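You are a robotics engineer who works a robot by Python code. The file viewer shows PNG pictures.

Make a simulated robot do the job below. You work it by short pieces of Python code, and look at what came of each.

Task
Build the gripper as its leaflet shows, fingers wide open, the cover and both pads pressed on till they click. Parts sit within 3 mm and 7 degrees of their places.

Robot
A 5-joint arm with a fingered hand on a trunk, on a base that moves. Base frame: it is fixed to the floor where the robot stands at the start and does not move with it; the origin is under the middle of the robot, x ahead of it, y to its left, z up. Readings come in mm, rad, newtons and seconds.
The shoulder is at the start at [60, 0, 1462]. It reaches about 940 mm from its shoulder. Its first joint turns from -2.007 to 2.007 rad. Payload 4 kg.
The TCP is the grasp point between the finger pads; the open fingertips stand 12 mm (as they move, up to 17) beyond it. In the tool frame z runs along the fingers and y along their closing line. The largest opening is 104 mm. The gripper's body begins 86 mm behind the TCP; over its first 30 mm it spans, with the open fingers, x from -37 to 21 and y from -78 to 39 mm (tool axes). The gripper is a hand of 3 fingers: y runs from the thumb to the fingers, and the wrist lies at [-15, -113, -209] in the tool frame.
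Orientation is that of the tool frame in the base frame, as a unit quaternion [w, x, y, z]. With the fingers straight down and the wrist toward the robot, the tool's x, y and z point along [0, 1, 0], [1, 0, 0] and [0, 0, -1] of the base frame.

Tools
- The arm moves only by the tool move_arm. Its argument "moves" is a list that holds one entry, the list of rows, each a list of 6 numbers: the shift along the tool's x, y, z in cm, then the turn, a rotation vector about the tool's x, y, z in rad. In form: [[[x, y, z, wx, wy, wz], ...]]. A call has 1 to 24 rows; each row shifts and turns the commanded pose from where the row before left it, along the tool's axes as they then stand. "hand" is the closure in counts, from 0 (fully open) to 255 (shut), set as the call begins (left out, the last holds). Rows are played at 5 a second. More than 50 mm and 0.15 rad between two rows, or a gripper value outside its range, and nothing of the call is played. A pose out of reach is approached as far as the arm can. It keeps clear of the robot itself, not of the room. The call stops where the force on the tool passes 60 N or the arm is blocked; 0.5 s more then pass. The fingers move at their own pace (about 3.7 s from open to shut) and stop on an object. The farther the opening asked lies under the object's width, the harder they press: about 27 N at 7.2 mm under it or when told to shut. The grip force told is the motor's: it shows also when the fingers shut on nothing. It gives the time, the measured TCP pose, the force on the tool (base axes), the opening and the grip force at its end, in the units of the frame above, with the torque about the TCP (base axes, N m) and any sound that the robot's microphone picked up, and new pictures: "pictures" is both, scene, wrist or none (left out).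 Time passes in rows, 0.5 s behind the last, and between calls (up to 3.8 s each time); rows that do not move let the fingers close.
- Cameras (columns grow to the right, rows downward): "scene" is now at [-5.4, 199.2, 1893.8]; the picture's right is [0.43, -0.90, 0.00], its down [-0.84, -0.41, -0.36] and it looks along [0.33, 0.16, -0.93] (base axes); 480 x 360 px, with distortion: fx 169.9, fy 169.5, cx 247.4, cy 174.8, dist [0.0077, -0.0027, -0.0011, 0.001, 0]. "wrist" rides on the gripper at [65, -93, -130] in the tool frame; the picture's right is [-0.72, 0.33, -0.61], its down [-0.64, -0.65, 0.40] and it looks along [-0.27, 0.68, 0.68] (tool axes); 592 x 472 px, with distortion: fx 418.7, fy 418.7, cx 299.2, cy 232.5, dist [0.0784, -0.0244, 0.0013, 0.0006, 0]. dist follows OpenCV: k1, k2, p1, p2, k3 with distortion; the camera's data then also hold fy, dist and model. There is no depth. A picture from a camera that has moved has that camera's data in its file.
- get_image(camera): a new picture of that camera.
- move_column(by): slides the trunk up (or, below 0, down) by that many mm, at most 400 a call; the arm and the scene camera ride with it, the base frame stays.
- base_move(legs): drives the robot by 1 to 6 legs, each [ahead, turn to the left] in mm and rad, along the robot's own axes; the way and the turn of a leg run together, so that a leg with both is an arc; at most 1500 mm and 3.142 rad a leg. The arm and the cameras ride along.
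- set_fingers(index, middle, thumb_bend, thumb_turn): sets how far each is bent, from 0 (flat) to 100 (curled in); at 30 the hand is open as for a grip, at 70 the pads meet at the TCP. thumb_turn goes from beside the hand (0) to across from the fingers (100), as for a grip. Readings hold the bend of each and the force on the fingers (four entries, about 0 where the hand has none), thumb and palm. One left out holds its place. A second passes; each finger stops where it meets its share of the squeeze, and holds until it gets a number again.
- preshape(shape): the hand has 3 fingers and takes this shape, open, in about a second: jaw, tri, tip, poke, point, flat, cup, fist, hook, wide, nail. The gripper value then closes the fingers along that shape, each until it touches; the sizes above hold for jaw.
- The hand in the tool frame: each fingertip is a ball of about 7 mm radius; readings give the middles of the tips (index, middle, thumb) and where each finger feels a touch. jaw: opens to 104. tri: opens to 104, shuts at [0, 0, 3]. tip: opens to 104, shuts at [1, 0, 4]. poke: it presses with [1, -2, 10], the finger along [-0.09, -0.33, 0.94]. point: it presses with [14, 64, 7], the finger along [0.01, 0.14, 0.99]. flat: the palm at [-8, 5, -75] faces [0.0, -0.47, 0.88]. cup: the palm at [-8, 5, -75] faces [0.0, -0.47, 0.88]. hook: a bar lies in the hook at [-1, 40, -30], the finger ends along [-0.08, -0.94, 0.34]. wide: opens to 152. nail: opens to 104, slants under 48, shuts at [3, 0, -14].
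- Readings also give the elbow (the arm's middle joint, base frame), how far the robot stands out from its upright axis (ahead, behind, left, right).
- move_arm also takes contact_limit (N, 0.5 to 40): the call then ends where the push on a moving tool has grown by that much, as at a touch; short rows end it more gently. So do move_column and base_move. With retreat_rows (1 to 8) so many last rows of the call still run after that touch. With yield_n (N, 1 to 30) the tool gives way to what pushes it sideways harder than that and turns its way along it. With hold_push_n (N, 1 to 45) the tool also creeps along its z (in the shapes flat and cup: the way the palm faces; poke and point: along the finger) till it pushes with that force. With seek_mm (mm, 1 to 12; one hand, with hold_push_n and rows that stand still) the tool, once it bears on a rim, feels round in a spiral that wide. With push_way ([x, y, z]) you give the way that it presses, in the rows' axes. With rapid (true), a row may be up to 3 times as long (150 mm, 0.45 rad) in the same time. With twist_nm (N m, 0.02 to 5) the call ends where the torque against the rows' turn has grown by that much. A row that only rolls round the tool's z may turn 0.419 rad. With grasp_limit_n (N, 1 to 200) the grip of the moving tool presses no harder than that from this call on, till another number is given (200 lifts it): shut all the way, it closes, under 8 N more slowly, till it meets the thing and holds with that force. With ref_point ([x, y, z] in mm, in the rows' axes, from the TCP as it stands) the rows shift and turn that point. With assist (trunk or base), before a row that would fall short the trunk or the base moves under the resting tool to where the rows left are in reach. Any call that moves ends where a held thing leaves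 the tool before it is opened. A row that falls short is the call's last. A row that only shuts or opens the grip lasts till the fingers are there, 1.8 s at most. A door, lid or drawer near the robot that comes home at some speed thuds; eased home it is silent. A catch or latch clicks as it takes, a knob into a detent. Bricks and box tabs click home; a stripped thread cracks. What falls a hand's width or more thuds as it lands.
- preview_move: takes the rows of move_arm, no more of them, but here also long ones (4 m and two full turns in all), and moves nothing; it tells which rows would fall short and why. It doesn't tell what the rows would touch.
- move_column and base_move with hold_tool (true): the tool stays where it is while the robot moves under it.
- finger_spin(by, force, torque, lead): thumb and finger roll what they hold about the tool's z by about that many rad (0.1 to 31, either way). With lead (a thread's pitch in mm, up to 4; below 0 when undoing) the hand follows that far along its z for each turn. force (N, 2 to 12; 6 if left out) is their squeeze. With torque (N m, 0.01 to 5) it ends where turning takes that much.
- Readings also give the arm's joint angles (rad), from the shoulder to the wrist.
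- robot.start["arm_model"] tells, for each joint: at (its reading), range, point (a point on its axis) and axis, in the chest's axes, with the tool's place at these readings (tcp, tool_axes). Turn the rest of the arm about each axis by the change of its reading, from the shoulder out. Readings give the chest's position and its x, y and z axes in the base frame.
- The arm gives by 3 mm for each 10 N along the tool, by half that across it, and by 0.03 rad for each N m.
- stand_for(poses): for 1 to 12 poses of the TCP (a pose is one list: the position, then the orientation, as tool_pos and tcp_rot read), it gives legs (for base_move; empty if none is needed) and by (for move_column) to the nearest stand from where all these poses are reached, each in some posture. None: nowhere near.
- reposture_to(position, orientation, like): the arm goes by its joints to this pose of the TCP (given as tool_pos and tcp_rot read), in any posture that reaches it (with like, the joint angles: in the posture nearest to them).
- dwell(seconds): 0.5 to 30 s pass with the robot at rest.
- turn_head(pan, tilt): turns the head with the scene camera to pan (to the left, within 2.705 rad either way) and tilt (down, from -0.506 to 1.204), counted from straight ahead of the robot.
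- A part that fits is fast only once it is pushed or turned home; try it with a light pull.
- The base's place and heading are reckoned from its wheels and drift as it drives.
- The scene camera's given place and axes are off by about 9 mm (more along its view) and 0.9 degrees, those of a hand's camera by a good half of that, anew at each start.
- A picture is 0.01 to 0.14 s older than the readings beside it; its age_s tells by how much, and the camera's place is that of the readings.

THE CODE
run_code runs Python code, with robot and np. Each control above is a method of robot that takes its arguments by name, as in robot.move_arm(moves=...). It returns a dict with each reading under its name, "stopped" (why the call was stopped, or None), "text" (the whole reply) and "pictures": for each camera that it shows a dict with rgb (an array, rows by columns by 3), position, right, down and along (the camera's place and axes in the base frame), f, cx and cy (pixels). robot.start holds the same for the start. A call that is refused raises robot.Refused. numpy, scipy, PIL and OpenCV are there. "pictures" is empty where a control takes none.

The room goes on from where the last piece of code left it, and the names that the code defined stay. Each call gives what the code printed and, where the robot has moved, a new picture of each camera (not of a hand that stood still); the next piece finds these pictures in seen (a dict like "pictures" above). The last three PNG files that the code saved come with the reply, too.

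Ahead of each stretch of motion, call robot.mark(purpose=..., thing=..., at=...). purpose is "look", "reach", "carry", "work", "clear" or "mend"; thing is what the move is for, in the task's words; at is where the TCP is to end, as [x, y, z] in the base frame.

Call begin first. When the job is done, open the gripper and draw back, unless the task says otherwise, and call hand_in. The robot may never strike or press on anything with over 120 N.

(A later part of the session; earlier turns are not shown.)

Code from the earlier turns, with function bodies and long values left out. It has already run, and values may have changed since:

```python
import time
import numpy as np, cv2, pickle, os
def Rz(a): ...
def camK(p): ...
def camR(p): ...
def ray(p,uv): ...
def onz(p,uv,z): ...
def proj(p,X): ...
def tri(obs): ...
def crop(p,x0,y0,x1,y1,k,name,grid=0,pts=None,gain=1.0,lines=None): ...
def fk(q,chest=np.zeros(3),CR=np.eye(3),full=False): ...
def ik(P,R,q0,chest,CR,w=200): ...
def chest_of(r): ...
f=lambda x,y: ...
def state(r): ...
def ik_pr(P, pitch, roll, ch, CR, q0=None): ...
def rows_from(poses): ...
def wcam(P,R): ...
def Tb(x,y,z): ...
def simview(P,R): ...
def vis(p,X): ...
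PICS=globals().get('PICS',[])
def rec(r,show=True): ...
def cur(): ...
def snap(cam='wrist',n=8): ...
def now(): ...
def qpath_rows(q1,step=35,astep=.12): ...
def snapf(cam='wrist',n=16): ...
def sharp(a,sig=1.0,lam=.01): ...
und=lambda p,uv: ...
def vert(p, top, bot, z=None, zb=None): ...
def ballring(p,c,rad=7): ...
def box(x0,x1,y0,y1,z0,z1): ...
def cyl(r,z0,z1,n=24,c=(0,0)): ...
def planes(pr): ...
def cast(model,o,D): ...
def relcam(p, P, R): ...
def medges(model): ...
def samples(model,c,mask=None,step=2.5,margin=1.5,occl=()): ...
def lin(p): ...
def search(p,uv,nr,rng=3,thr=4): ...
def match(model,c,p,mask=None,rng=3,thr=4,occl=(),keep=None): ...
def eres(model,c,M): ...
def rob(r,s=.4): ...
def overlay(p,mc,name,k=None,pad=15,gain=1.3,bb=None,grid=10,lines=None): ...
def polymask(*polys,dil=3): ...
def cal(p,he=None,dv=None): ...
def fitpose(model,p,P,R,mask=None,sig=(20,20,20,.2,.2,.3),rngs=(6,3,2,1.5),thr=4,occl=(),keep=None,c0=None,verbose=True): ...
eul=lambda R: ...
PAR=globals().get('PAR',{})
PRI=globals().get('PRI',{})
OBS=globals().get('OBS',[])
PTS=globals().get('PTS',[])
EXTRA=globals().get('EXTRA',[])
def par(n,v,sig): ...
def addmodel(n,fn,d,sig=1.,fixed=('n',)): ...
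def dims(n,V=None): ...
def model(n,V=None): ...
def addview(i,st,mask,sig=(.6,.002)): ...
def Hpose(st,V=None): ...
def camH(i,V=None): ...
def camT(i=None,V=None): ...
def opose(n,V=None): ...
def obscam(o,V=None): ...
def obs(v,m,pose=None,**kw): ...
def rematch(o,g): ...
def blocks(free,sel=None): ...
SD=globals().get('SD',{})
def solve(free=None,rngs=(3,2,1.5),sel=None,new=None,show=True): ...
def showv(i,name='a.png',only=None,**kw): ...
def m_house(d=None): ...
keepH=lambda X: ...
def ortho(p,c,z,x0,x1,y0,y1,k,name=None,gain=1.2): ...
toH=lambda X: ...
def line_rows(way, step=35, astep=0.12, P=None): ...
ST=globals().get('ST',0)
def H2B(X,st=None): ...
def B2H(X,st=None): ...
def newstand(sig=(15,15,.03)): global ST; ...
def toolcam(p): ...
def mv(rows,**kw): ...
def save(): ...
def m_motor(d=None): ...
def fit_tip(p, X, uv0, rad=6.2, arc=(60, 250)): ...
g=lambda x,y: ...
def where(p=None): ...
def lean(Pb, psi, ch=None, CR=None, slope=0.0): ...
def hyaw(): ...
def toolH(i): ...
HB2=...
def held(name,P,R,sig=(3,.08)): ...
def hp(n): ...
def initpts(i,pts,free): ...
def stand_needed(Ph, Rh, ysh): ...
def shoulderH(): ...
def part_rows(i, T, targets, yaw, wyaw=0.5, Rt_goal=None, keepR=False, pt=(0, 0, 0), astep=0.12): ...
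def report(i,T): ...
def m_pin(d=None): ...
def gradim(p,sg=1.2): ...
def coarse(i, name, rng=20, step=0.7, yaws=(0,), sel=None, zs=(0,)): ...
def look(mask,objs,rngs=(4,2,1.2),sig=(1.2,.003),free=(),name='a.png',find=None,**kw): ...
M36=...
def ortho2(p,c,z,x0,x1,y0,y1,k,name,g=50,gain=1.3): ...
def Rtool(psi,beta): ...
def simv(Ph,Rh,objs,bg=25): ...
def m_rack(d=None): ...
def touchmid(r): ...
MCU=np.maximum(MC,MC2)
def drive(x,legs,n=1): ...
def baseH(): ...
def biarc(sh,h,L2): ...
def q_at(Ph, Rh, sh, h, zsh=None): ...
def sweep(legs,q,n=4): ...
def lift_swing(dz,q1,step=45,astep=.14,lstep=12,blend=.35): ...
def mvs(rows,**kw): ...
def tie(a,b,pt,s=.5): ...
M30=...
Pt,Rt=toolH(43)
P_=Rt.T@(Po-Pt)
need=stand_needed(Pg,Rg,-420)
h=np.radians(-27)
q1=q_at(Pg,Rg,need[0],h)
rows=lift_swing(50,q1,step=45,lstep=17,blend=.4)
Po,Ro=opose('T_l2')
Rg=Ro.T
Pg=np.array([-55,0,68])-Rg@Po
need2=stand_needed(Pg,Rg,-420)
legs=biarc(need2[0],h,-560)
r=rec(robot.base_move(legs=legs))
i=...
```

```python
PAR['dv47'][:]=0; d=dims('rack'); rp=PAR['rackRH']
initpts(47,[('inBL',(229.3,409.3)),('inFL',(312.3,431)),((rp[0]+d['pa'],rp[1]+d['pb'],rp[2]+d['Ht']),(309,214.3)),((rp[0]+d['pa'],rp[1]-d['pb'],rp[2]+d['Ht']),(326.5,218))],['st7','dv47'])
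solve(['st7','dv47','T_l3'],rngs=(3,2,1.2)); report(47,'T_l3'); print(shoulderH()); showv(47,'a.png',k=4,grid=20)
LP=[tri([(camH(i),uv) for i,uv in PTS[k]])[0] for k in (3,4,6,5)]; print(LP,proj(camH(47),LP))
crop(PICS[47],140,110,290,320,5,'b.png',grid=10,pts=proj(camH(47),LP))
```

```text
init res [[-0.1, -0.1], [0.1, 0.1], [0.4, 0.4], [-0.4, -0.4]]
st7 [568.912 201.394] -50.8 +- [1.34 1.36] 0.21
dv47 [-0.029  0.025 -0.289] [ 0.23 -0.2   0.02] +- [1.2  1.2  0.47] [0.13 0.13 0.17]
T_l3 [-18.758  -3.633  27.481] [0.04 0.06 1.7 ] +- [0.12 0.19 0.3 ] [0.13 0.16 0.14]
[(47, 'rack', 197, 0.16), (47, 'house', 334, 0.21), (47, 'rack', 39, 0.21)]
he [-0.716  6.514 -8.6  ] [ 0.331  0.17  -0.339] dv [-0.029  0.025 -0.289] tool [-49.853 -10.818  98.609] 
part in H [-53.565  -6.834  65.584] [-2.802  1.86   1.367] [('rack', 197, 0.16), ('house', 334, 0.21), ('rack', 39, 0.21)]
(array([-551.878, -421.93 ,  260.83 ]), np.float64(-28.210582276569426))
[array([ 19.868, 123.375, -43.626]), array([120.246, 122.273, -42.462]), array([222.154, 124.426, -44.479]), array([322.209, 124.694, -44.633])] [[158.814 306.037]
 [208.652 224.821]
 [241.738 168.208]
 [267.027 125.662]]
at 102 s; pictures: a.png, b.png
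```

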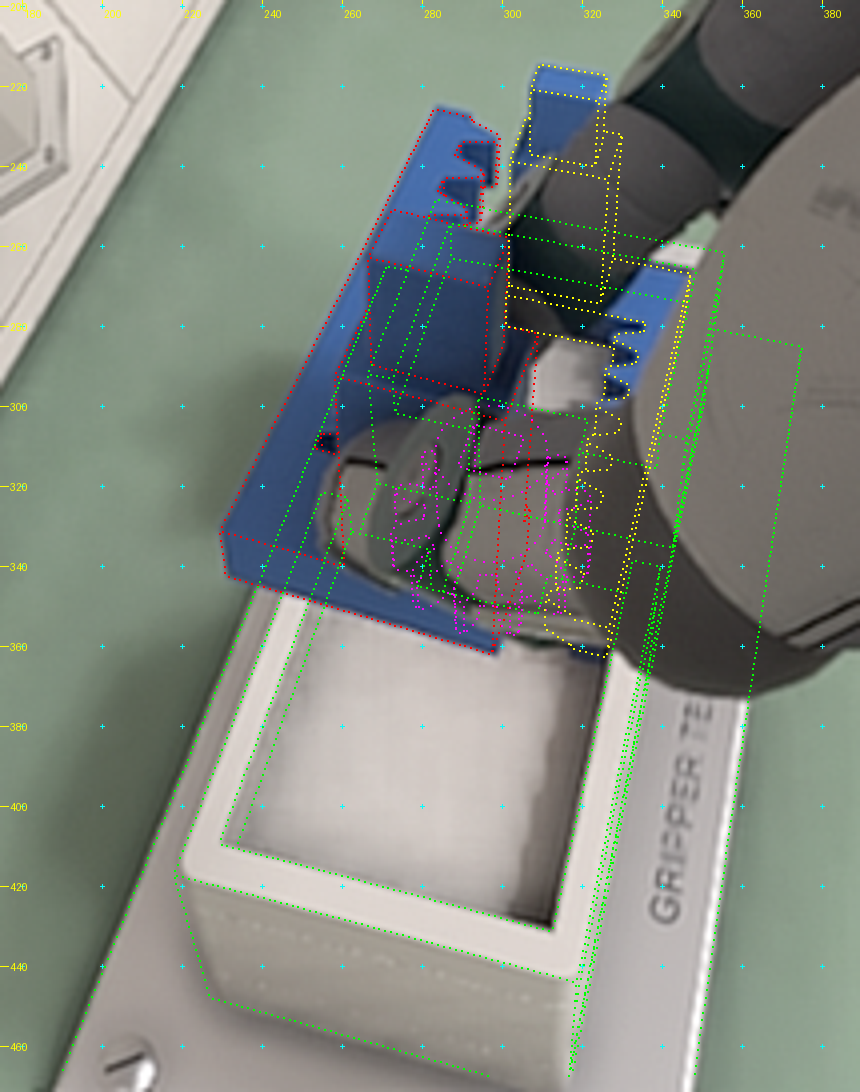

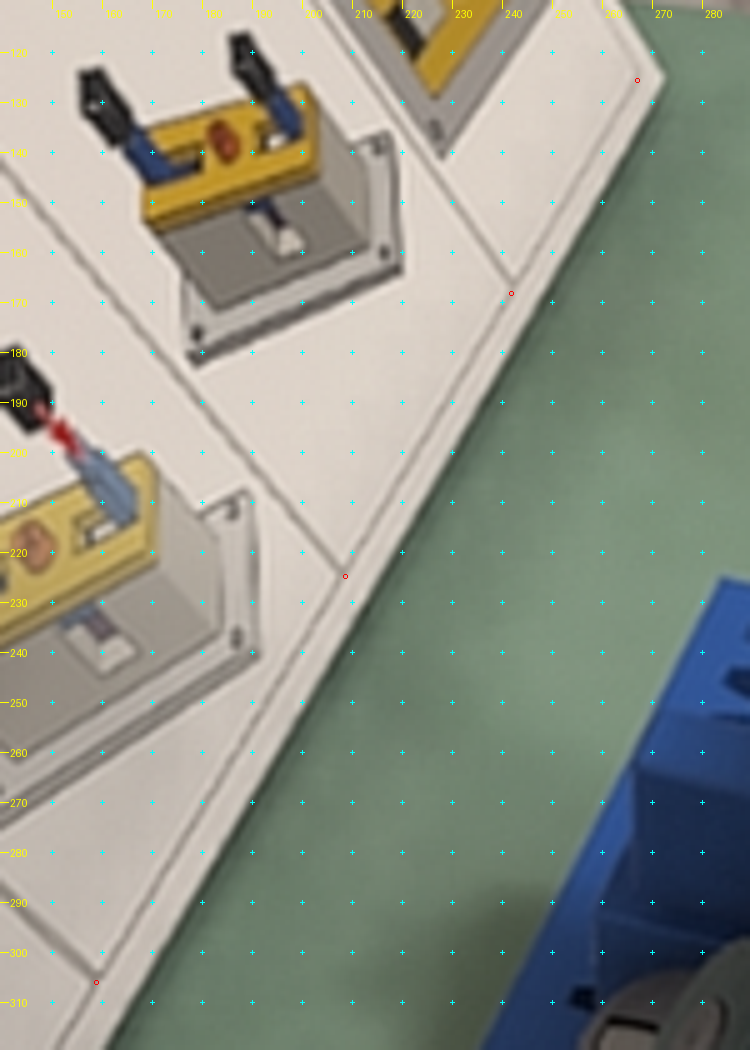

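```python
rows=part_rows(47,'T_l3',[((-55,0,36),15),((-55,0,4.5),9)],0,wyaw=2)
r=mv(rows)
held('T_l4',*opose('T_l3'),sig=(1,.04)); tie('T_l3','T_l4',(0,0,32),.4)
ML=polymask(HB2,[(335,296),(290,296),(268,302),(253,320),(253,338),(295,356),(312,365),(330,360)],[(320,225),(297,250),(300,285),(320,285),(345,255)],dil=2)
i=look(ML,[('rack','T_l4'),('house',None),('pin','pinH2'),('rack','rackRH')],free=['T_l4'],find=4,k=4); report(i,'T_l4')
```

```text
part will stand at [-0.108 -0.212 -0.292] tool [-52.3    -2.842  37.74 ]
{'stopped': None, 't': 104.3, 'tool_pos': [532.8, 238.1, 892.1], 'tcp_rot': [-0.095, 0.894, 0.301, 0.318], 'ft_force': [0.3, -1.1, -0.3], 'wrist_torque': [0.02, 0.02, 0.04], 'grip_width': 6.1, 'grasp_force': 13.9, 'bend': [68.0, 100.0, 65.0, 100.0], 'finger forces': [13.2, 0.0, 0.0, 0.0, 13.2, 0.0], 'fingertips': [[2.0, 9.0, 4.7], [-9.2, -1.4, -58.6], [1.1, -12.5, 3.5]], 'joint angles': [-1.127, 0.768, 0.0, 1.861, 0.0, -0.401, 0.909], 'robot x, y, heading': [-115.2, 418.4, -1.379], 'chest position': [-118.5, 421.6, 1115.5]}
extra {'touch': [[1.8, 3.8, 3.1], None, [1.4, -8.0, 2.9]], "joints allow a turn about the tool's z of": [0.0, 0.0]}
snap 48 wrist
tool H [-51.269  -4.786  37.53 ] [-2.419 -1.236 38.75 ] | by cam [-53.25   -4.214  38.336] [-2.445 -1.298 38.623]
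coarse dv48 [3492.45    1.6     1.6     0.      0.  ]
he [-0.716  6.514 -8.6  ] [ 0.331  0.17  -0.339] dv [1.501 1.046 0.223] tool [-53.373  -2.209  38.397] 
part in H [-56.188   0.293   5.131] [-0.017 -0.146 -0.915] [('rack', 171, 0.13), ('house', 235, 0.26), ('pin', 8, 0.19), ('rack', 82, 0.28)]
at 104 s; pictures: scene, wrist, a.png
```

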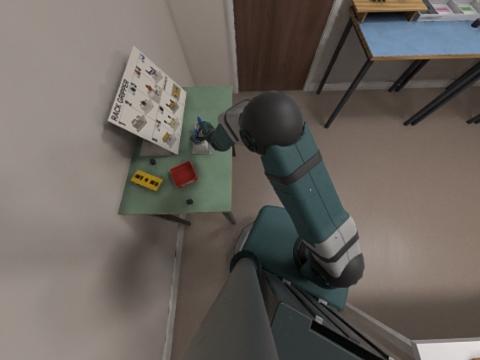

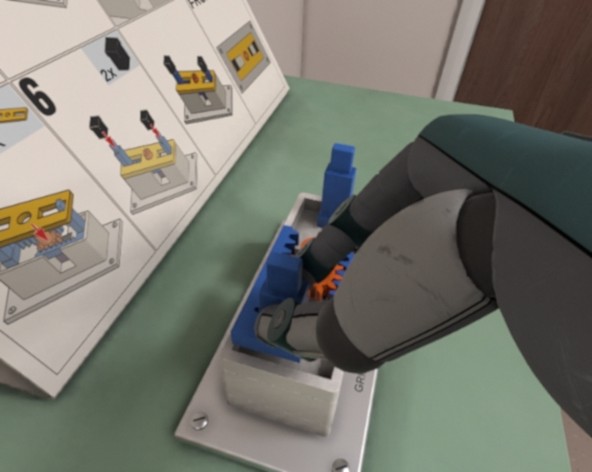

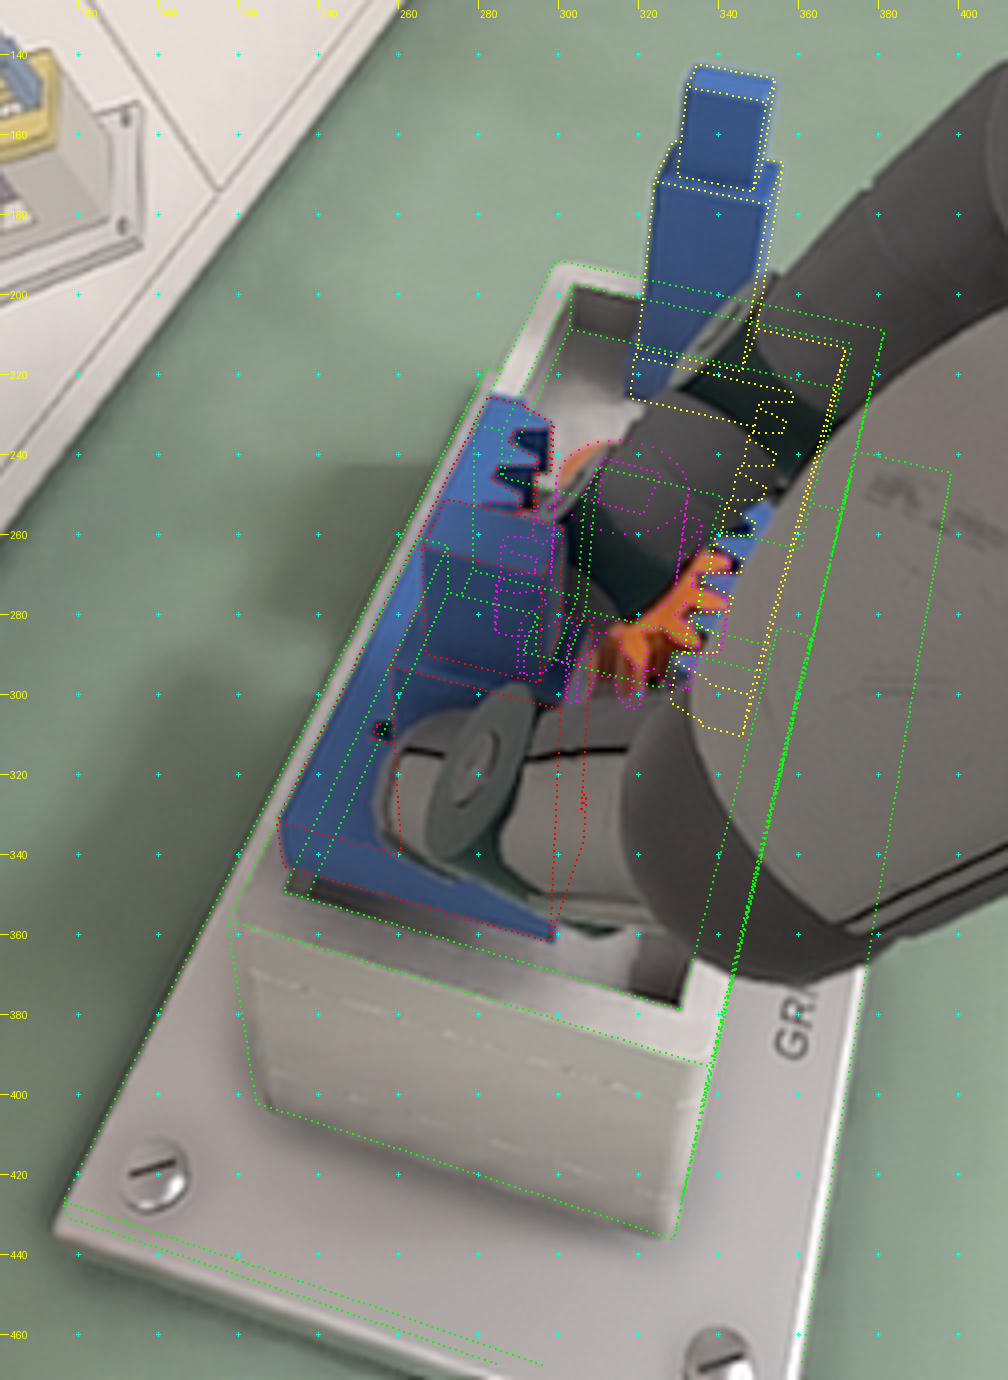

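```python
def touchy(n,pt,y,s=.7): EXTRA.append(([n],lambda V:np.array([((opose(n,V)[0]+opose(n,V)[1]@np.array(pt,float))[1]-y)/s])))
for n,y in (('T_l',-1.4),('T_l2',-2.2),('T_l3',-2.05),('T_l4',-2.1)):
    Po,Ro=opose(n); print(n,Po+Ro@[0,0,32]); touchy(n,(0,0,32),y)
PRI['rackRH']=(np.array([55.8,0,-10.2,np.pi]),np.array([1,1,.3,.02]))
t0=time.time(); solve(rngs=(1.5,1.2),new=OBS[-10:],show=False); print(time.time()-t0); report(48,'T_l4'); print(PAR['pinH2'],PAR['rackRH'],SD['T_l4'],SD['dv48'],{k:round(v,2) for k,v in dims('rack').items()},dims('house'))
Po,Ro=opose('T_l4'); print(Po+Ro@[0,0,32]); save()
```

```text
T_l [ 0.6   -3.077  2.61 ]
T_l2 [ 1.215 -3.035  2.681]
T_l3 [ 1.513 -2.961  2.73 ]
T_l4 [ 1.493 -3.05   2.746]
62.54041576385498
he [-0.739  6.032 -8.553] [ 0.248  0.211 -0.31 ] dv [ 0.627  0.58  -0.139] tool [-53.254  -1.999  37.908] 
part in H [-55.466   0.676   4.053] [-0.013 -0.222 -0.857] [('rack', 173, 0.12), ('house', 234, 0.2), ('pin', 9, 0.07), ('rack', 76, 0.24)]
[  0.266   0.194 -10.243  -0.055] [ 55.254   0.796 -10.003   3.137] [0.304 0.27  0.447 0.003 0.004 0.003] [0.908 0.914 0.579 0.002 0.002 0.002] {'a': 5.89, 'b': 8.81, 'Hp': 42.86, 'pa': 3.37, 'pb': 5.99, 'Ht': 58.73, 't': 9.23, 'yb': 23.97, 'yr': 17.97, 'yt': 13.06, 'x1': 70.97, 'xf': 8.24, 't0': 13.0, 'pitch': 7.84, 'w0': 2.56, 'w1': 0.68} {'Li': 62.44309709280237, 'Wi': 24.458094931494674, 'Lo': 67.93835531894229, 'Wo': 29.07138989166593, 'fl': 10.26481462347558, 'p0': -10.315579942005316, 'p1': 30.2792821417305, 'pw': 10.389600971283157, 'n0': -2.977652599253138, 'n1': 22.913787525818208, 'nd': 34.162268156273015, 'H': 45.678946138762036, 'FL': 86.84025649258358, 'FW': 47.34225752756414, 'FT': 4.876249075035782}
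[ 1.257 -2.505  3.317]
at 104 s; pictures: none, as the robot has not moved
```

```python
rows=part_rows(48,'T_l4',[((-55.2,0,2.2),1.),((-55.2,0,-3),1.3),((-55.2,0,-8),2.5),((-55.2,0,-11),1.5)],0,keepR=True)
r=mv(rows,contact_limit=2.5)
held('T_l5',*opose('T_l4'),sig=(1.5,.08)); tie('T_l4','T_l5',(0,0,32),.6)
i=look(ML,[('rack','T_l5'),('house',None),('pin','pinH2'),('rack','rackRH')],free=['T_l5'],rngs=(5,3,2,1.2),find=4,k=4); report(i,'T_l5')
```

```text
part will stand at [-0.075 -0.222 -0.857] tool [-52.991  -2.677  22.855]
{'stopped': "stopped in row 10: the force on the tool changed by as much as was asked; the commanded pose now lies on the row's line, as far along as the tool got", 't': 106.9, 'tool_pos': [534.5, 237.8, 878.1], 'tcp_rot': [-0.094, 0.894, 0.301, 0.318], 'ft_force': [-0.7, -0.5, 1.0], 'wrist_torque': [0.01, 0.0, 0.01], 'grip_width': 6.1, 'grasp_force': 13.8, 'bend': [68.0, 100.0, 65.0, 100.0], 'finger forces': [13.6, 0.0, 0.0, 0.1, 13.5, 0.0], 'fingertips': [[2.0, 9.0, 4.7], [-9.2, -1.4, -58.6], [1.1, -12.5, 3.5]], 'joint angles': [-1.126, 0.801, 0.0, 1.848, 0.0, -0.422, 0.908], 'robot x, y, heading': [-115.2, 418.4, -1.379], 'chest position': [-118.6, 421.5, 1115.4]}
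extra {'touch': [[2.4, 4.4, 4.2], None, [1.2, -7.3, 3.1]], "joints allow a turn about the tool's z of": [0.0, 0.0], 'stopped in row 10': "the force on the tool changed by as much as was asked; the commanded pose now lies on the row's line, as far along as the tool got"}
snap 49 wrist
tool H [-49.706  -2.342  23.387] [-2.408 -1.339 38.717] | by cam [-49.74   -3.281  25.546] [-2.319 -1.244 38.703]
coarse dv49 [4011.03   -2.4     2.4     0.      0.  ]
he [-0.739  6.032 -8.553] [ 0.248  0.211 -0.31 ] dv [-0.684  2.404 -0.996] tool [-52.148  -2.521  24.419] 
part in H [-54.287   0.542  -9.407] [-0.194 -0.143 -0.199] [('rack', 99, 0.12), ('house', 249, 0.13), ('pin', 40, 0.5), ('rack', 108, 0.27)]
at 107 s; pictures: scene, wrist, a.png
```

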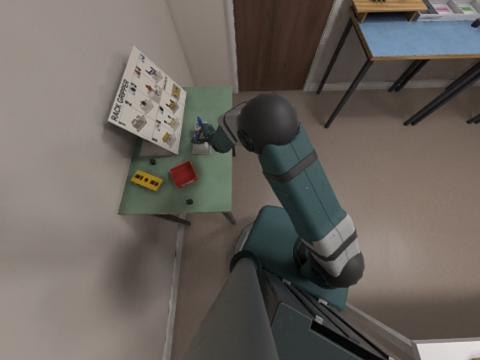

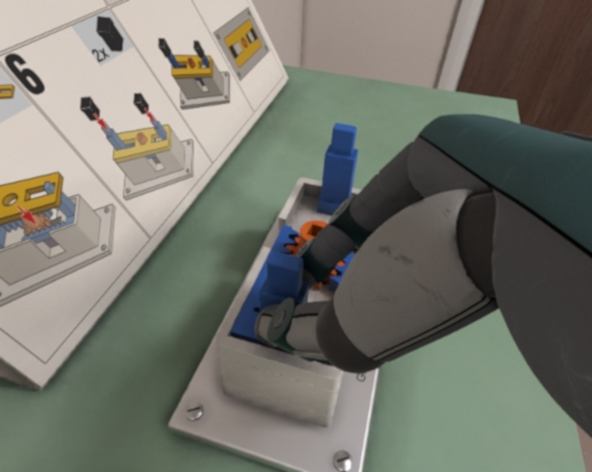

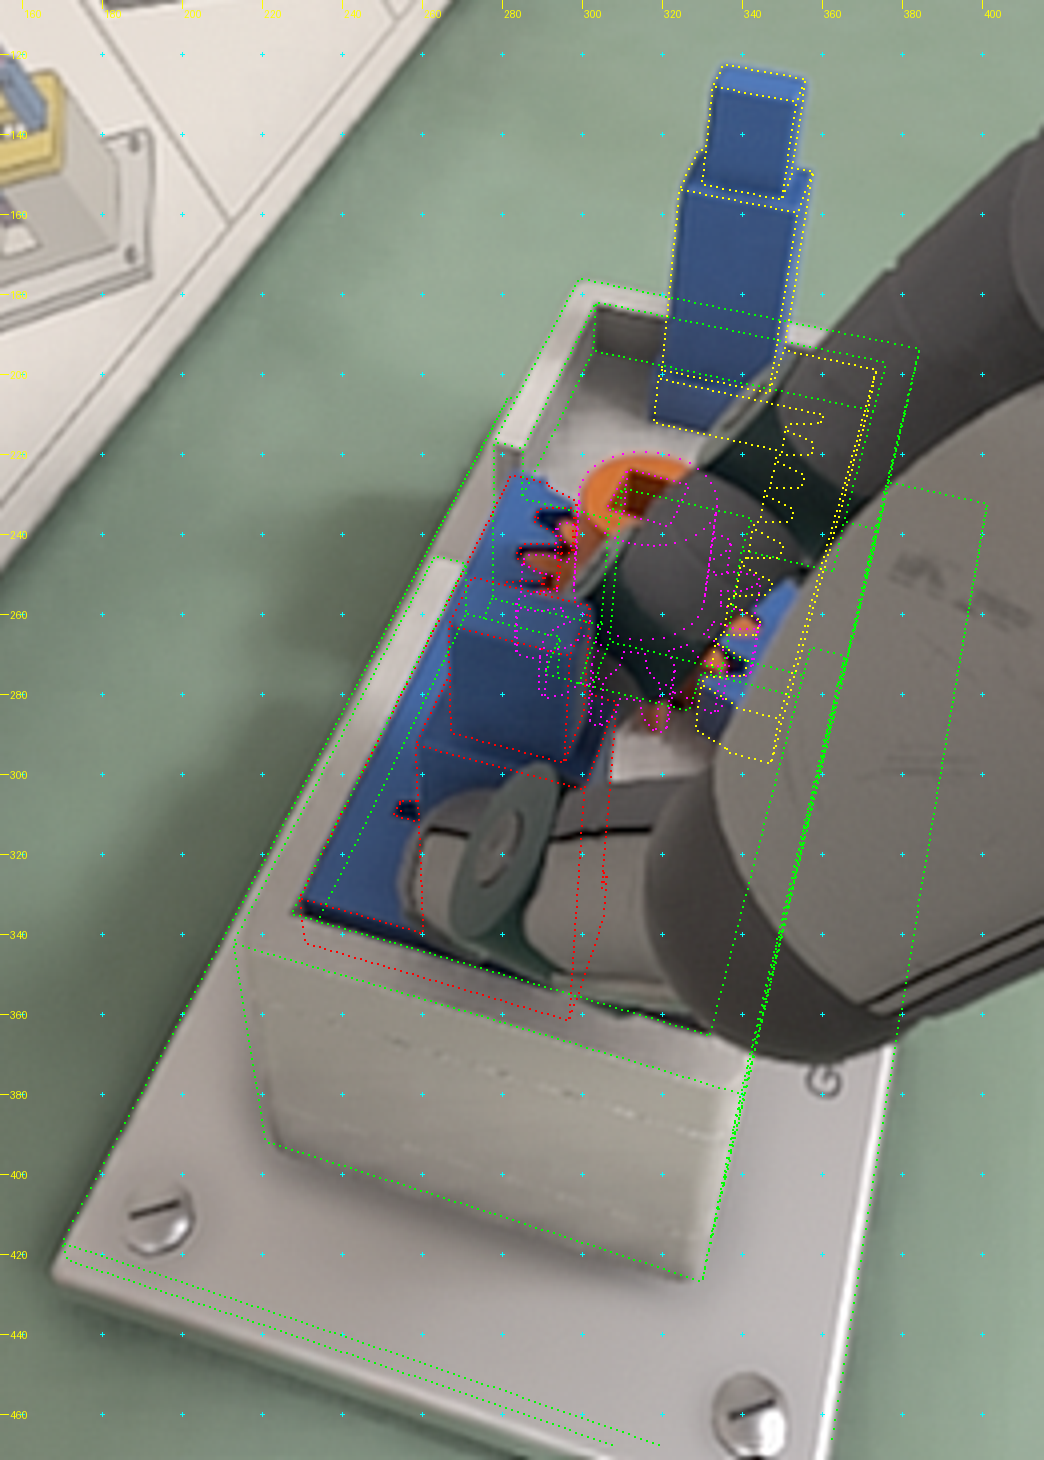

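```python
Pc,Rc=toolH(49)
robot.mark(purpose='work',thing='left finger (rack)',at=H2B(Pc+[-1.4,-.3,0]).round().tolist())
r=mv(line_rows([(H2B(Pc+[-1.4,-.3,0]),None,None,.8)],P=H2B(Pc)),contact_limit=3); Pc=Pc+[-1.4,-.3,0]
robot.mark(purpose='clear',thing='left finger (rack)',at=H2B(Pc+[-10,-45,66]).round().tolist())
rows=[[0]*6]*3+line_rows([(H2B(Pc+[0,-12,34]),None,None,12),(H2B(Pc+[-10,-45,66]),None,None,18)],P=H2B(Pc))
r=mv(rows,hand=172)
par('rackLH',[-55.5,0,-10.1,0],np.array([1.5,1,.5,.02])); par('rackRH2',PAR['rackRH'],np.array([1,.5,.3,.02])); par('pinH3',PAR['pinH2'],np.array([.5,.5,.3,.05]))
i=look(np.maximum(M30,M36),[('rack','rackLH'),('rack','rackRH2'),('house',None),('pin','pinH3')],free=['rackLH','rackRH2','pinH3'],find=4,k=5); print(PAR['rackLH'],SD['rackLH'],PAR['rackRH2'],PAR['pinH3'])
```

```text
{'stopped': None, 't': 107.4, 'tool_pos': [533.6, 238.6, 878.9], 'tcp_rot': [-0.095, 0.894, 0.301, 0.318], 'ft_force': [-1.0, -2.4, 1.7], 'wrist_torque': [-0.01, -0.02, -0.03], 'grip_width': 6.1, 'grasp_force': 14.2, 'bend': [68.0, 100.0, 65.0, 100.0], 'finger forces': [13.7, 0.0, 0.0, 0.0, 13.2, 0.0], 'fingertips': [[2.0, 9.0, 4.7], [-9.2, -1.4, -58.6], [1.1, -12.5, 3.5]], 'joint angles': [-1.127, 0.799, 0.0, 1.85, 0.0, -0.424, 0.908], 'robot x, y, heading': [-115.2, 418.4, -1.379], 'chest position': [-118.5, 421.6, 1115.4]}
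extra {'touch': [[2.0, 5.0, 3.9], None, [0.4, -8.5, 3.3]], "joints allow a turn about the tool's z of": [0.0, 0.0]}
{'stopped': None, 't': 110.7, 'tool_pos': [490.2, 218.5, 947.5], 'tcp_rot': [-0.084, 0.9, 0.282, 0.321], 'ft_force': [-0.2, -0.8, 0.3], 'wrist_torque': [-0.02, -0.01, 0.0], 'grip_width': 35.5, 'grasp_force': 0.1, 'bend': [57.0, 93.0, 56.0, 100.0], 'finger forces': [0.0, 0.0, 0.0, 0.0, 0.1, 0.0], 'fingertips': [[0.9, 24.2, 4.3], [-8.7, -2.9, -46.5], [0.5, -24.7, 2.8]], 'joint angles': [-1.079, 0.572, 0.0, 2.026, 0.0, -0.379, 0.901], 'robot x, y, heading': [-115.2, 418.4, -1.379], 'chest position': [-118.7, 421.6, 1115.4]}
extra {"joints allow a turn about the tool's z of": [0.0, 0.0]}
snap 50 wrist
tool H [-62.711 -48.881  92.787] [-4.959 -1.711 38.733] | by cam [-63.225 -48.706  92.426] [-4.991 -1.809 38.756]
coarse dv50 [7800.34   -1.6     1.6     0.      0.  ]
[-54.884   0.499 -10.088  -0.027] [0.315 0.217 0.456 0.004] [ 55.47    0.891 -10.01    3.141] [  0.219   0.053 -10.267  -0.091]
at 111 s; pictures: scene, wrist, a.png
```

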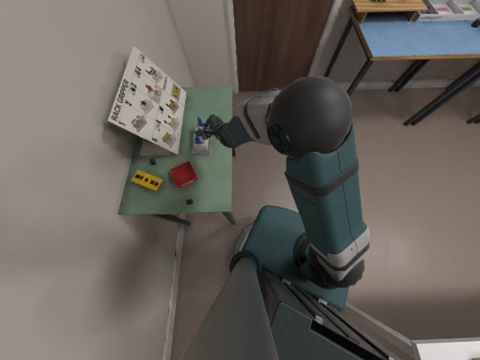

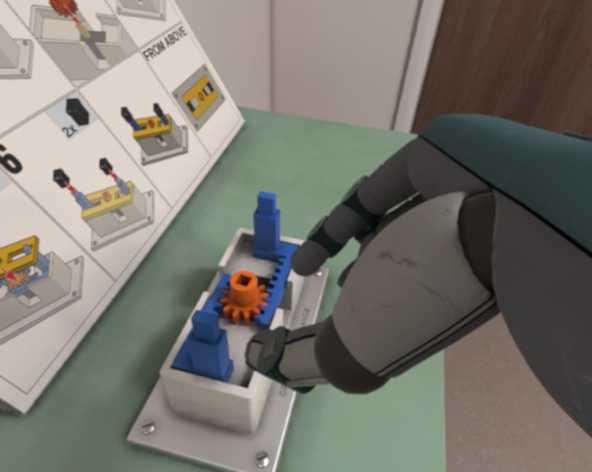

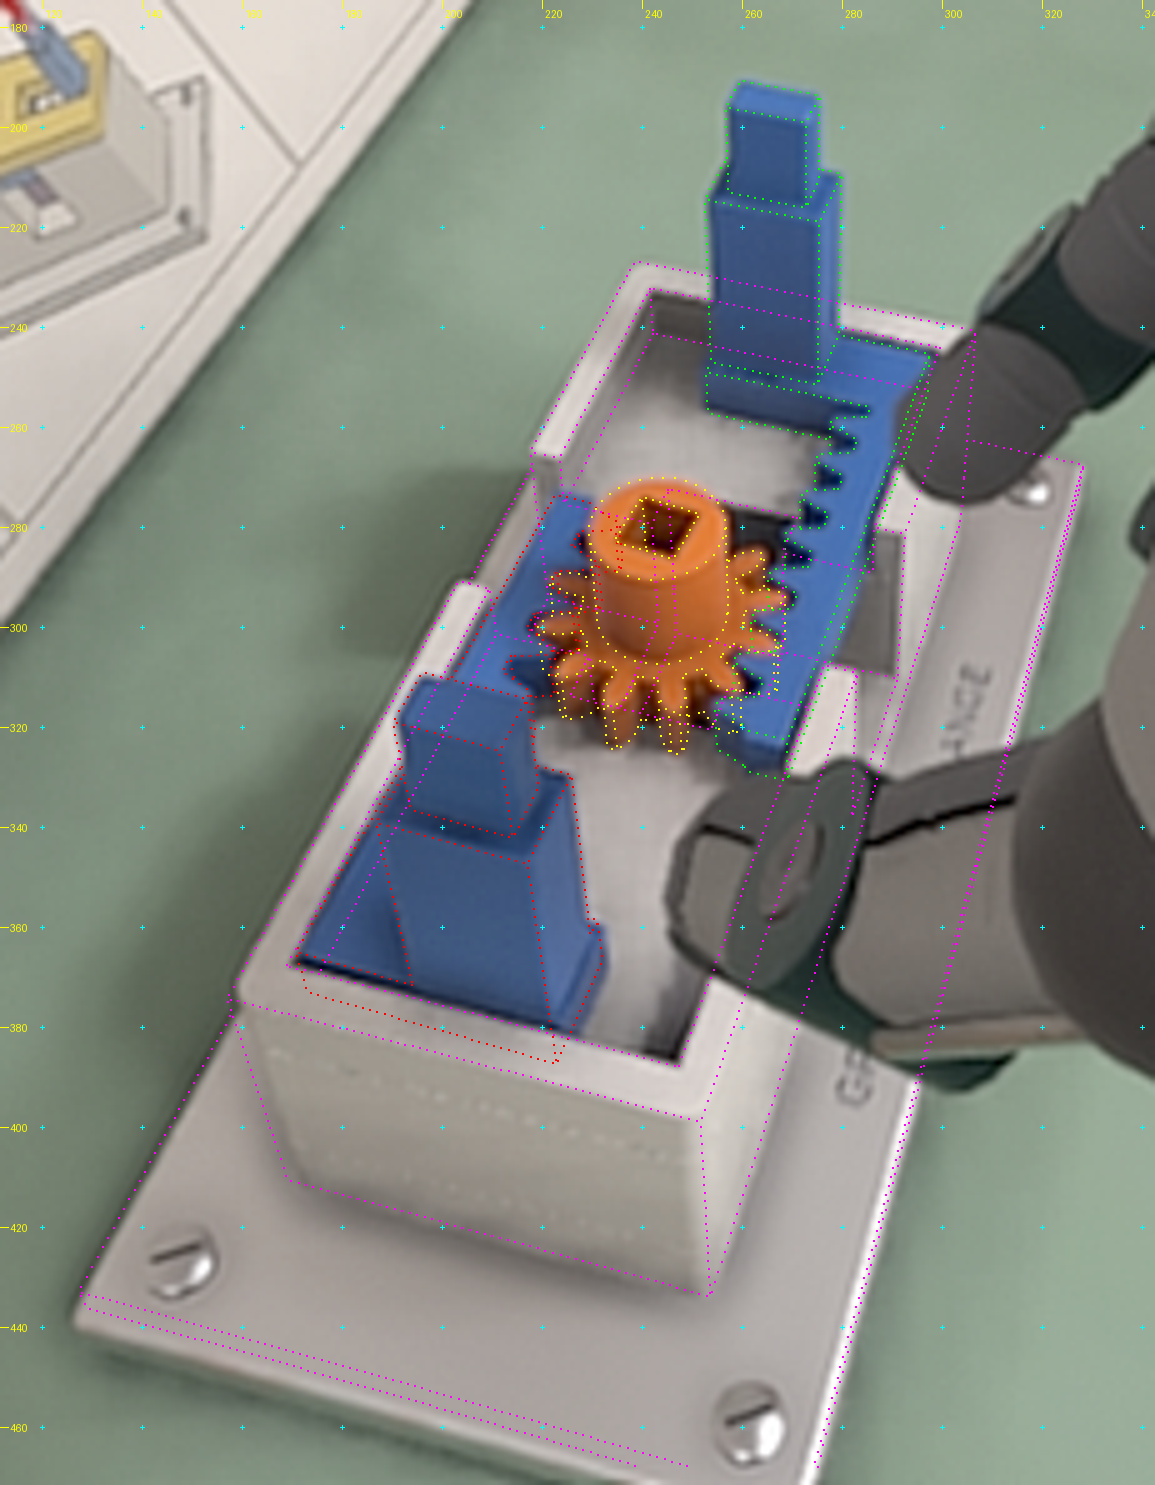

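```python
DC=dict(L=67.9,W=29.1,T=8,s0=20,s1=62.5,sw=10,r=10.3)
def m_cover(d=None):
    d=d or DC;L,W,T,s0,s1,sw,r=[d[k] for k in 'L W T s0 s1 sw r'.split()]; M=[]
    for sg in (1,-1):
        for b in (box(s0,L,sw,W,0,T),box(s0,L,-W,-sw,0,T),box(s1,L,-sw,sw,0,T),box(13,s0,-W,W,0,T),box(-13,13,13,W,0,T)): M.append((b[0]*sg,0,T))
    t=np.radians(np.arange(0,361,22.5)); u=np.c_[np.cos(t),np.sin(t)]
    return M+[(np.array([r*u[k],19*u[k],19*u[k+1],r*u[k+1]]),0,T) for k in range(16)]
DD=dict(a=8.3,b=11.2,H=22,b2=12.1,h2=3)
def m_pad(d=None):
    d=d or DD; return [box(-d['a'],d['a'],-d['b'],d['b'],0,d['H']-d['h2']),box(-d['a'],d['a'],-d['b2'],d['b2'],d['H']-d['h2'],d['H'])]
addmodel('cover',m_cover,DC,np.array([.5,.4,1.5,.7,.7,.5,.5])); addmodel('pad',m_pad,DD,np.array([.5,.7,2,.5,1]))
zt=PAR['zt'][0]; c=camH(43)
X,e=tri([(c,(399,41.7)),(camH(39),(105.5,108.5)),(camH(38),(94.5,58.5)),(camH(42),(373.5,107.5))]); print('hole',X,e,zt)
cr=onz(c,[(338,55),(391.5,71.5),(454,30),(405.5,18)],X[2]); print(cr,np.degrees(np.arctan2(*(cr[2]+cr[3]-cr[0]-cr[1])[[1,0]])),vert(c,(391.5,71.5),(390,81),z=X[2]))
a=onz(c,[(216,160.3),(240,160.3)],zt); print('pad2',a,vert(c,(213,135),(216,160.3),zb=zt)); a2=np.arctan2(*(a[1]-a[0])[[1,0]]); c2=a.mean(0)+Rz(a2)@[0,11.2,0]; print(c2,np.degrees(a2))
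b=onz(c,[(486,80),(509,80.3),(480.7,73.5)],zt); print('pad1',b); a1=np.arctan2(*(b[1]-b[0])[[1,0]])-np.pi/2; c1=(b[0]+b[1])/2+Rz(a1)@[-8.3,0,0]; print(c1,np.degrees(a1))
print('plate',onz(c,[(529,49),(552,128)],zt+2),'tray',onz(c,[(334,94),(447,85)],zt+28),vert(c,(334,94),(335,128),zb=zt))
crop(PICS[38],0,20,180,115,8,'a.png',grid=10); crop(PICS[13],170,0,240,35,12,'b.png',gain=2)
```

```text
hole [-222.638  234.879  -28.267] [array([0.9, 0.4]), array([-0.3, -0.4]), array([ 0.2, -2. ]), array([-0.9,  1.5])] -54.269996248898735
[[-275.848  185.694  -28.267]
 [-224.023  162.446  -28.267]
 [-170.761  284.463  -28.267]
 [-222.519  309.791  -28.267]] 66.58262845398173 (array([-224.023,  162.446,  -28.267]), np.float64(-36.65266228357388), array([-0.232, -0.043]))
pad2 [[-336.94    28.056  -54.27 ]
 [-319.944   33.052  -54.27 ]] (array([-336.94 ,   28.056,  -54.27 ]), np.float64(-33.16528734231662), array([-0.544,  0.077]))
[-331.601   41.299  -54.27 ] 16.382979550281895
pad1 [[-133.437  230.59   -54.27 ]
 [-111.855  235.458  -54.27 ]
 [-137.689  245.297  -54.27 ]]
[-124.472  241.121  -54.27 ] -77.29008680874303
plate [[-84.398 320.785 -52.27 ]
 [-88.389 142.708 -52.27 ]] tray [[-263.854  101.903  -26.27 ]
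 [-177.597  142.75   -26.27 ]] (array([-260.231,   99.685,  -54.27 ]), np.float64(-25.093082891303585), array([4.137, 0.388]))
at 111 s; pictures: a.png, b.png
```

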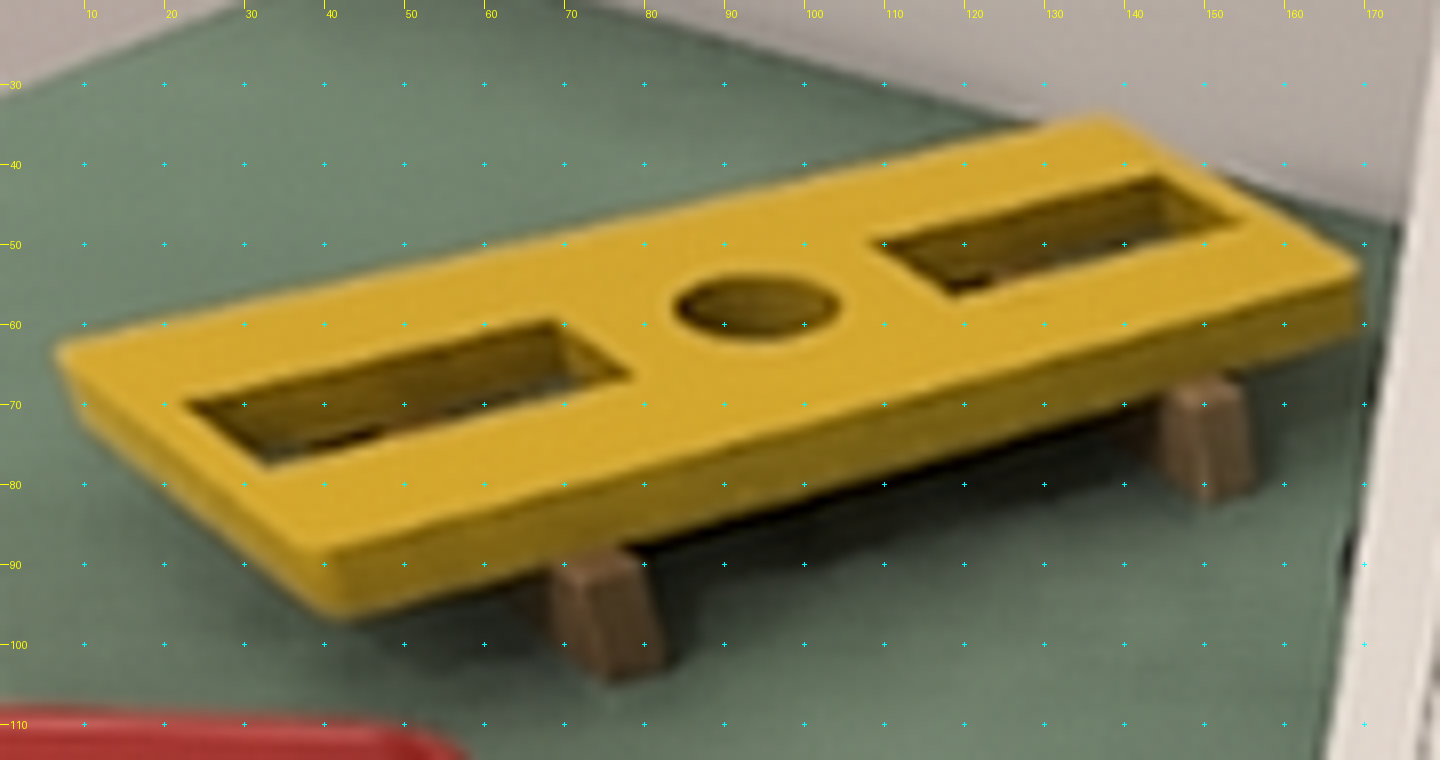

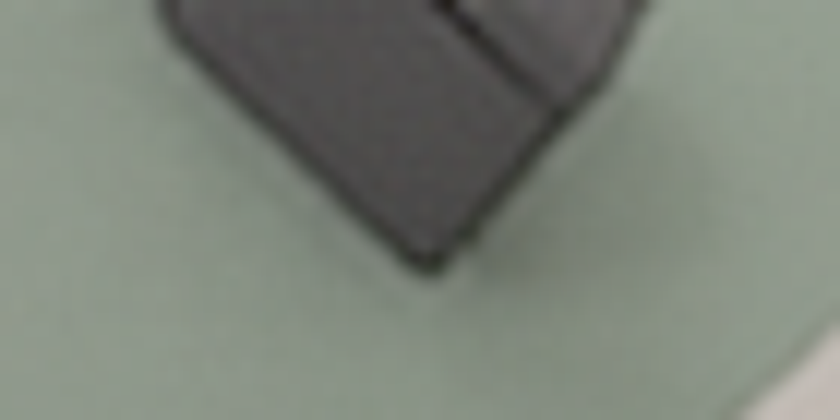

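```python
par('cover0',[-222.6,235,-36.7,np.radians(66.6)],np.array([10,10,3,.1])); par('padA0',[-331.6,41.3,np.radians(16.4)],np.array([10,10,.2])); par('padB0',[-124.5,241,np.radians(-77.3)],np.array([10,10,.2]))
n0=len(OBS)
for v in (42,43): obs(v,'cover','cover0'); obs(v,'pad','padA0')
obs(43,'pad','padB0')
solve(['cover0','padA0','padB0','d_cover','d_pad','dv42','dv43'],rngs=(3,2,1.2),show=False)
for v in (35,38,39): obs(v,'cover','cover0')
solve(['cover0','padA0','padB0','d_cover','d_pad','dv42','dv43','dv35','dv38','dv39','st6','rackL0'],rngs=(3,2,1.2),new=OBS[n0:])
showv(43,'a.png',only=['cover','pad'],k=4,grid=20)
m=PAR['cover0']; Rg=Rtool(m[3]+np.pi/2,np.radians(-28)); G_=m[:3]+Rz(m[3])@[1.5,0,dims('cover')['T']/2]-3*Rg[:,2]
need=stand_needed(G_,Rg,-402); print(G_,need); h=np.radians(35); qg=q_at(G_,Rg,need[0],h)
az=np.radians(need[1]); q1=q_at(G_+[-270*np.cos(az),-270*np.sin(az),135],Rg,need[0],h); legs=biarc(need[0],h,600); sweep(legs,q1)
rows=lift_swing(0,q1)
```

```text
cover0 [-224.523  242.121  -39.442] 66.63 +- [1.18 1.3  0.92] 0.13
padA0 [-331.485   38.031] 21.33 +- [1.17 0.98] 0.85
padB0 [-125.759  239.389] -81.49 +- [1.35 1.65] 3.21
d_cover {'L': 67.91, 'W': 29.16, 'T': 8.15, 's0': 20.5, 's1': 62.37, 'sw': 9.11, 'r': 9.42}
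d_pad {'a': 9.0, 'b': 11.1, 'H': 21.85, 'b2': 12.03, 'h2': 3.14}
dv42 [ 0.553  0.482 -0.395] [-0.06  0.08  0.04] +- [0.88 0.89 0.84] [0.11 0.09 0.12]
dv43 [-0.573 -0.497 -0.252] [-0.02 -0.02  0.02] +- [0.88 0.89 0.53] [0.1  0.08 0.12]
dv35 [ 0.281 -0.134 -0.486] [-0.12  0.06 -0.  ] +- [0.36 0.2  0.26] [0.06 0.08 0.04]
dv38 [ 0.872 -0.325  0.585] [-0.02  0.09  0.22] +- [0.24 0.15 0.21] [0.05 0.06 0.04]
dv39 [ 0.293 -0.572 -0.062] [-0.07  0.04  0.01] +- [0.35 0.2  0.31] [0.06 0.07 0.04]
st6 [556.396 212.325] -50.2 +- [1.87 1.42] 0.21
rackL0 [-244.984 -111.025] 85.43 +- [1.43 0.96] 0.23
[(35, 'house', 597, 0.15), (35, 'pin', 84, 0.25), (38, 'house', 616, 0.16), (38, 'pin', 162, 0.27), (39, 'rack', 137, 0.17), (39, 'house', 484, 0.15), (39, 'pin', 154, 0.25), (42, 'rack', 132, 0.16), (43, 'rack', 125, 0.08), (42, 'cover', 184, 0.12), (42, 'pad', 53, 0.17), (43, 'cover', 211, 0.13), (43, 'pad', 74, 0.17), (43, 'pad', 51, 0.13), (35, 'cover', 256, 0.13), (38, 'cover', 266, 0.13), (39, 'cover', 248, 0.11)]
[-224.486  242.205  -32.716] (array([ 207.16, -402.  ]), np.float64(124.70904801112574), np.float64(634.0644700721516), np.float64(159.06206828358708))
q [-1.566  1.208  1.021  0.125 -0.724] err [0. 0. 0.] [-0.  0.  0.]
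q [-1.566  0.314  2.255 -0.216 -0.724] err [0. 0. 0.] [-0.  0.  0.]
legs [[214.1, 0.0611], [600.0, 1.0413]] miss [-0. -0.]
base [-605. -393.] -28.0 tcp [-300.   17.  102.]
base [-557. -418.] -27.0 tcp [-259.   -3.  102.]
base [-510. -442.] -26.0 tcp [-218.  -23.  102.]
base [-461. -465.] -26.0 tcp [-176.  -42.  102.]
base [-413. -488.] -25.0 tcp [-134.  -60.  102.]
base [-270. -532.] -10.0 tcp [-111.  -47.  102.]
base [-121. -538.] 5.0 tcp [-92. -28. 102.]
base [  25. -506.] 20.0 tcp [-78.  -5. 102.]
base [ 158. -436.] 35.0 tcp [-71.  20. 102.]
15 rows [[-63.0, -51.0, 92.0], [-116.0, -24.0, 100.0], [-167.0, -6.0, 102.0], [-215.0, 6.0, 102.0], [-259.0, 13.0, 102.0], [-300.0, 17.0, 102.0]]
at 111 s; pictures: a.png
```

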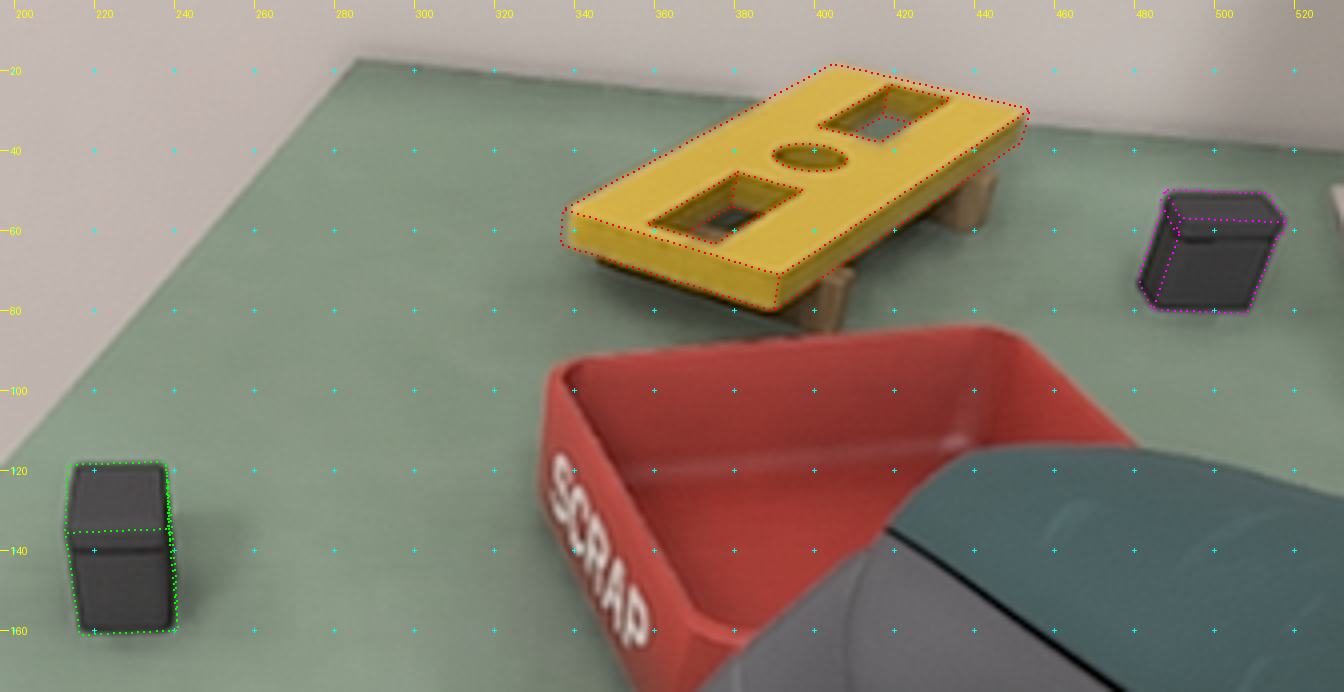

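```python
robot.mark(purpose='reach',thing='cover',at=H2B(G_).round().tolist())
r=mvs(rows,hand=52); assert not r['stopped']
p=snapf(); iA=len(PICS)-1; crop(p,0,0,592,472,2,'b.png',grid=40,gain=1.3)
r=rec(robot.base_move(legs=legs)); newstand((25,25,.03))
p=snapf(); i=len(PICS)-1; where(p); crop(p,0,0,592,472,2,'a.png',grid=40,gain=1.3)
```

```text
{'stopped': None, 't': 114.1, 'tool_pos': [395.1, 446.6, 957.1], 'tcp_rot': [0.219, 0.391, 0.889, -0.096], 'ft_force': [-0.8, -0.4, -0.2], 'wrist_torque': [-0.01, -0.01, -0.02], 'grip_width': 80.6, 'grasp_force': 0.1, 'bend': [38.0, 93.0, 39.0, 99.0], 'finger forces': [0.0, 0.0, 0.1, 0.0, 0.0, 0.1], 'fingertips': [[-0.7, 47.9, 4.0], [-9.2, -3.4, -47.8], [-0.3, -48.6, 3.0]], 'joint angles': [-1.564, 0.321, 0.0, 2.244, 0.0, -0.209, -0.717], 'robot x, y, heading': [-115.2, 418.4, -1.379], 'chest position': [-118.4, 421.5, 1115.4]}
extra {"joints allow a turn about the tool's z of": [0.0, 0.0]}
snap 51 wrist
pic 52 scene
{'stopped': None, 't': 118.7, 'tool_pos': [544.8, 276.2, 957.1], 'tcp_rot': [0.238, -0.12, 0.964, 0.03], 'ft_force': [0.6, 0.2, -0.4], 'wrist_torque': [0.01, -0.01, 0.04], 'grip_width': 80.6, 'grasp_force': 0.1, 'bend': [38.0, 93.0, 39.0, 99.0], 'finger forces': [0.0, 0.0, 0.1, 0.0, 0.0, 0.0], 'fingertips': [[-0.7, 47.9, 4.0], [-9.2, -3.4, -47.8], [-0.3, -48.6, 3.0]], 'joint angles': [-1.567, 0.321, 0.0, 2.243, 0.0, -0.209, -0.717], 'robot x, y, heading': [324.6, -190.2, -0.302], 'chest position': [323.7, -186.5, 1116.5]}
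extra {'cut short': 'leg 2'}
snap 53 wrist
tool H [-72.981  29.89  102.387] [155.049  -0.041 -27.742] | by cam [-74.176  29.429 102.555] [154.965  -0.034 -27.748]
at 119 s; pictures: scene, wrist, b.png, a.png
```

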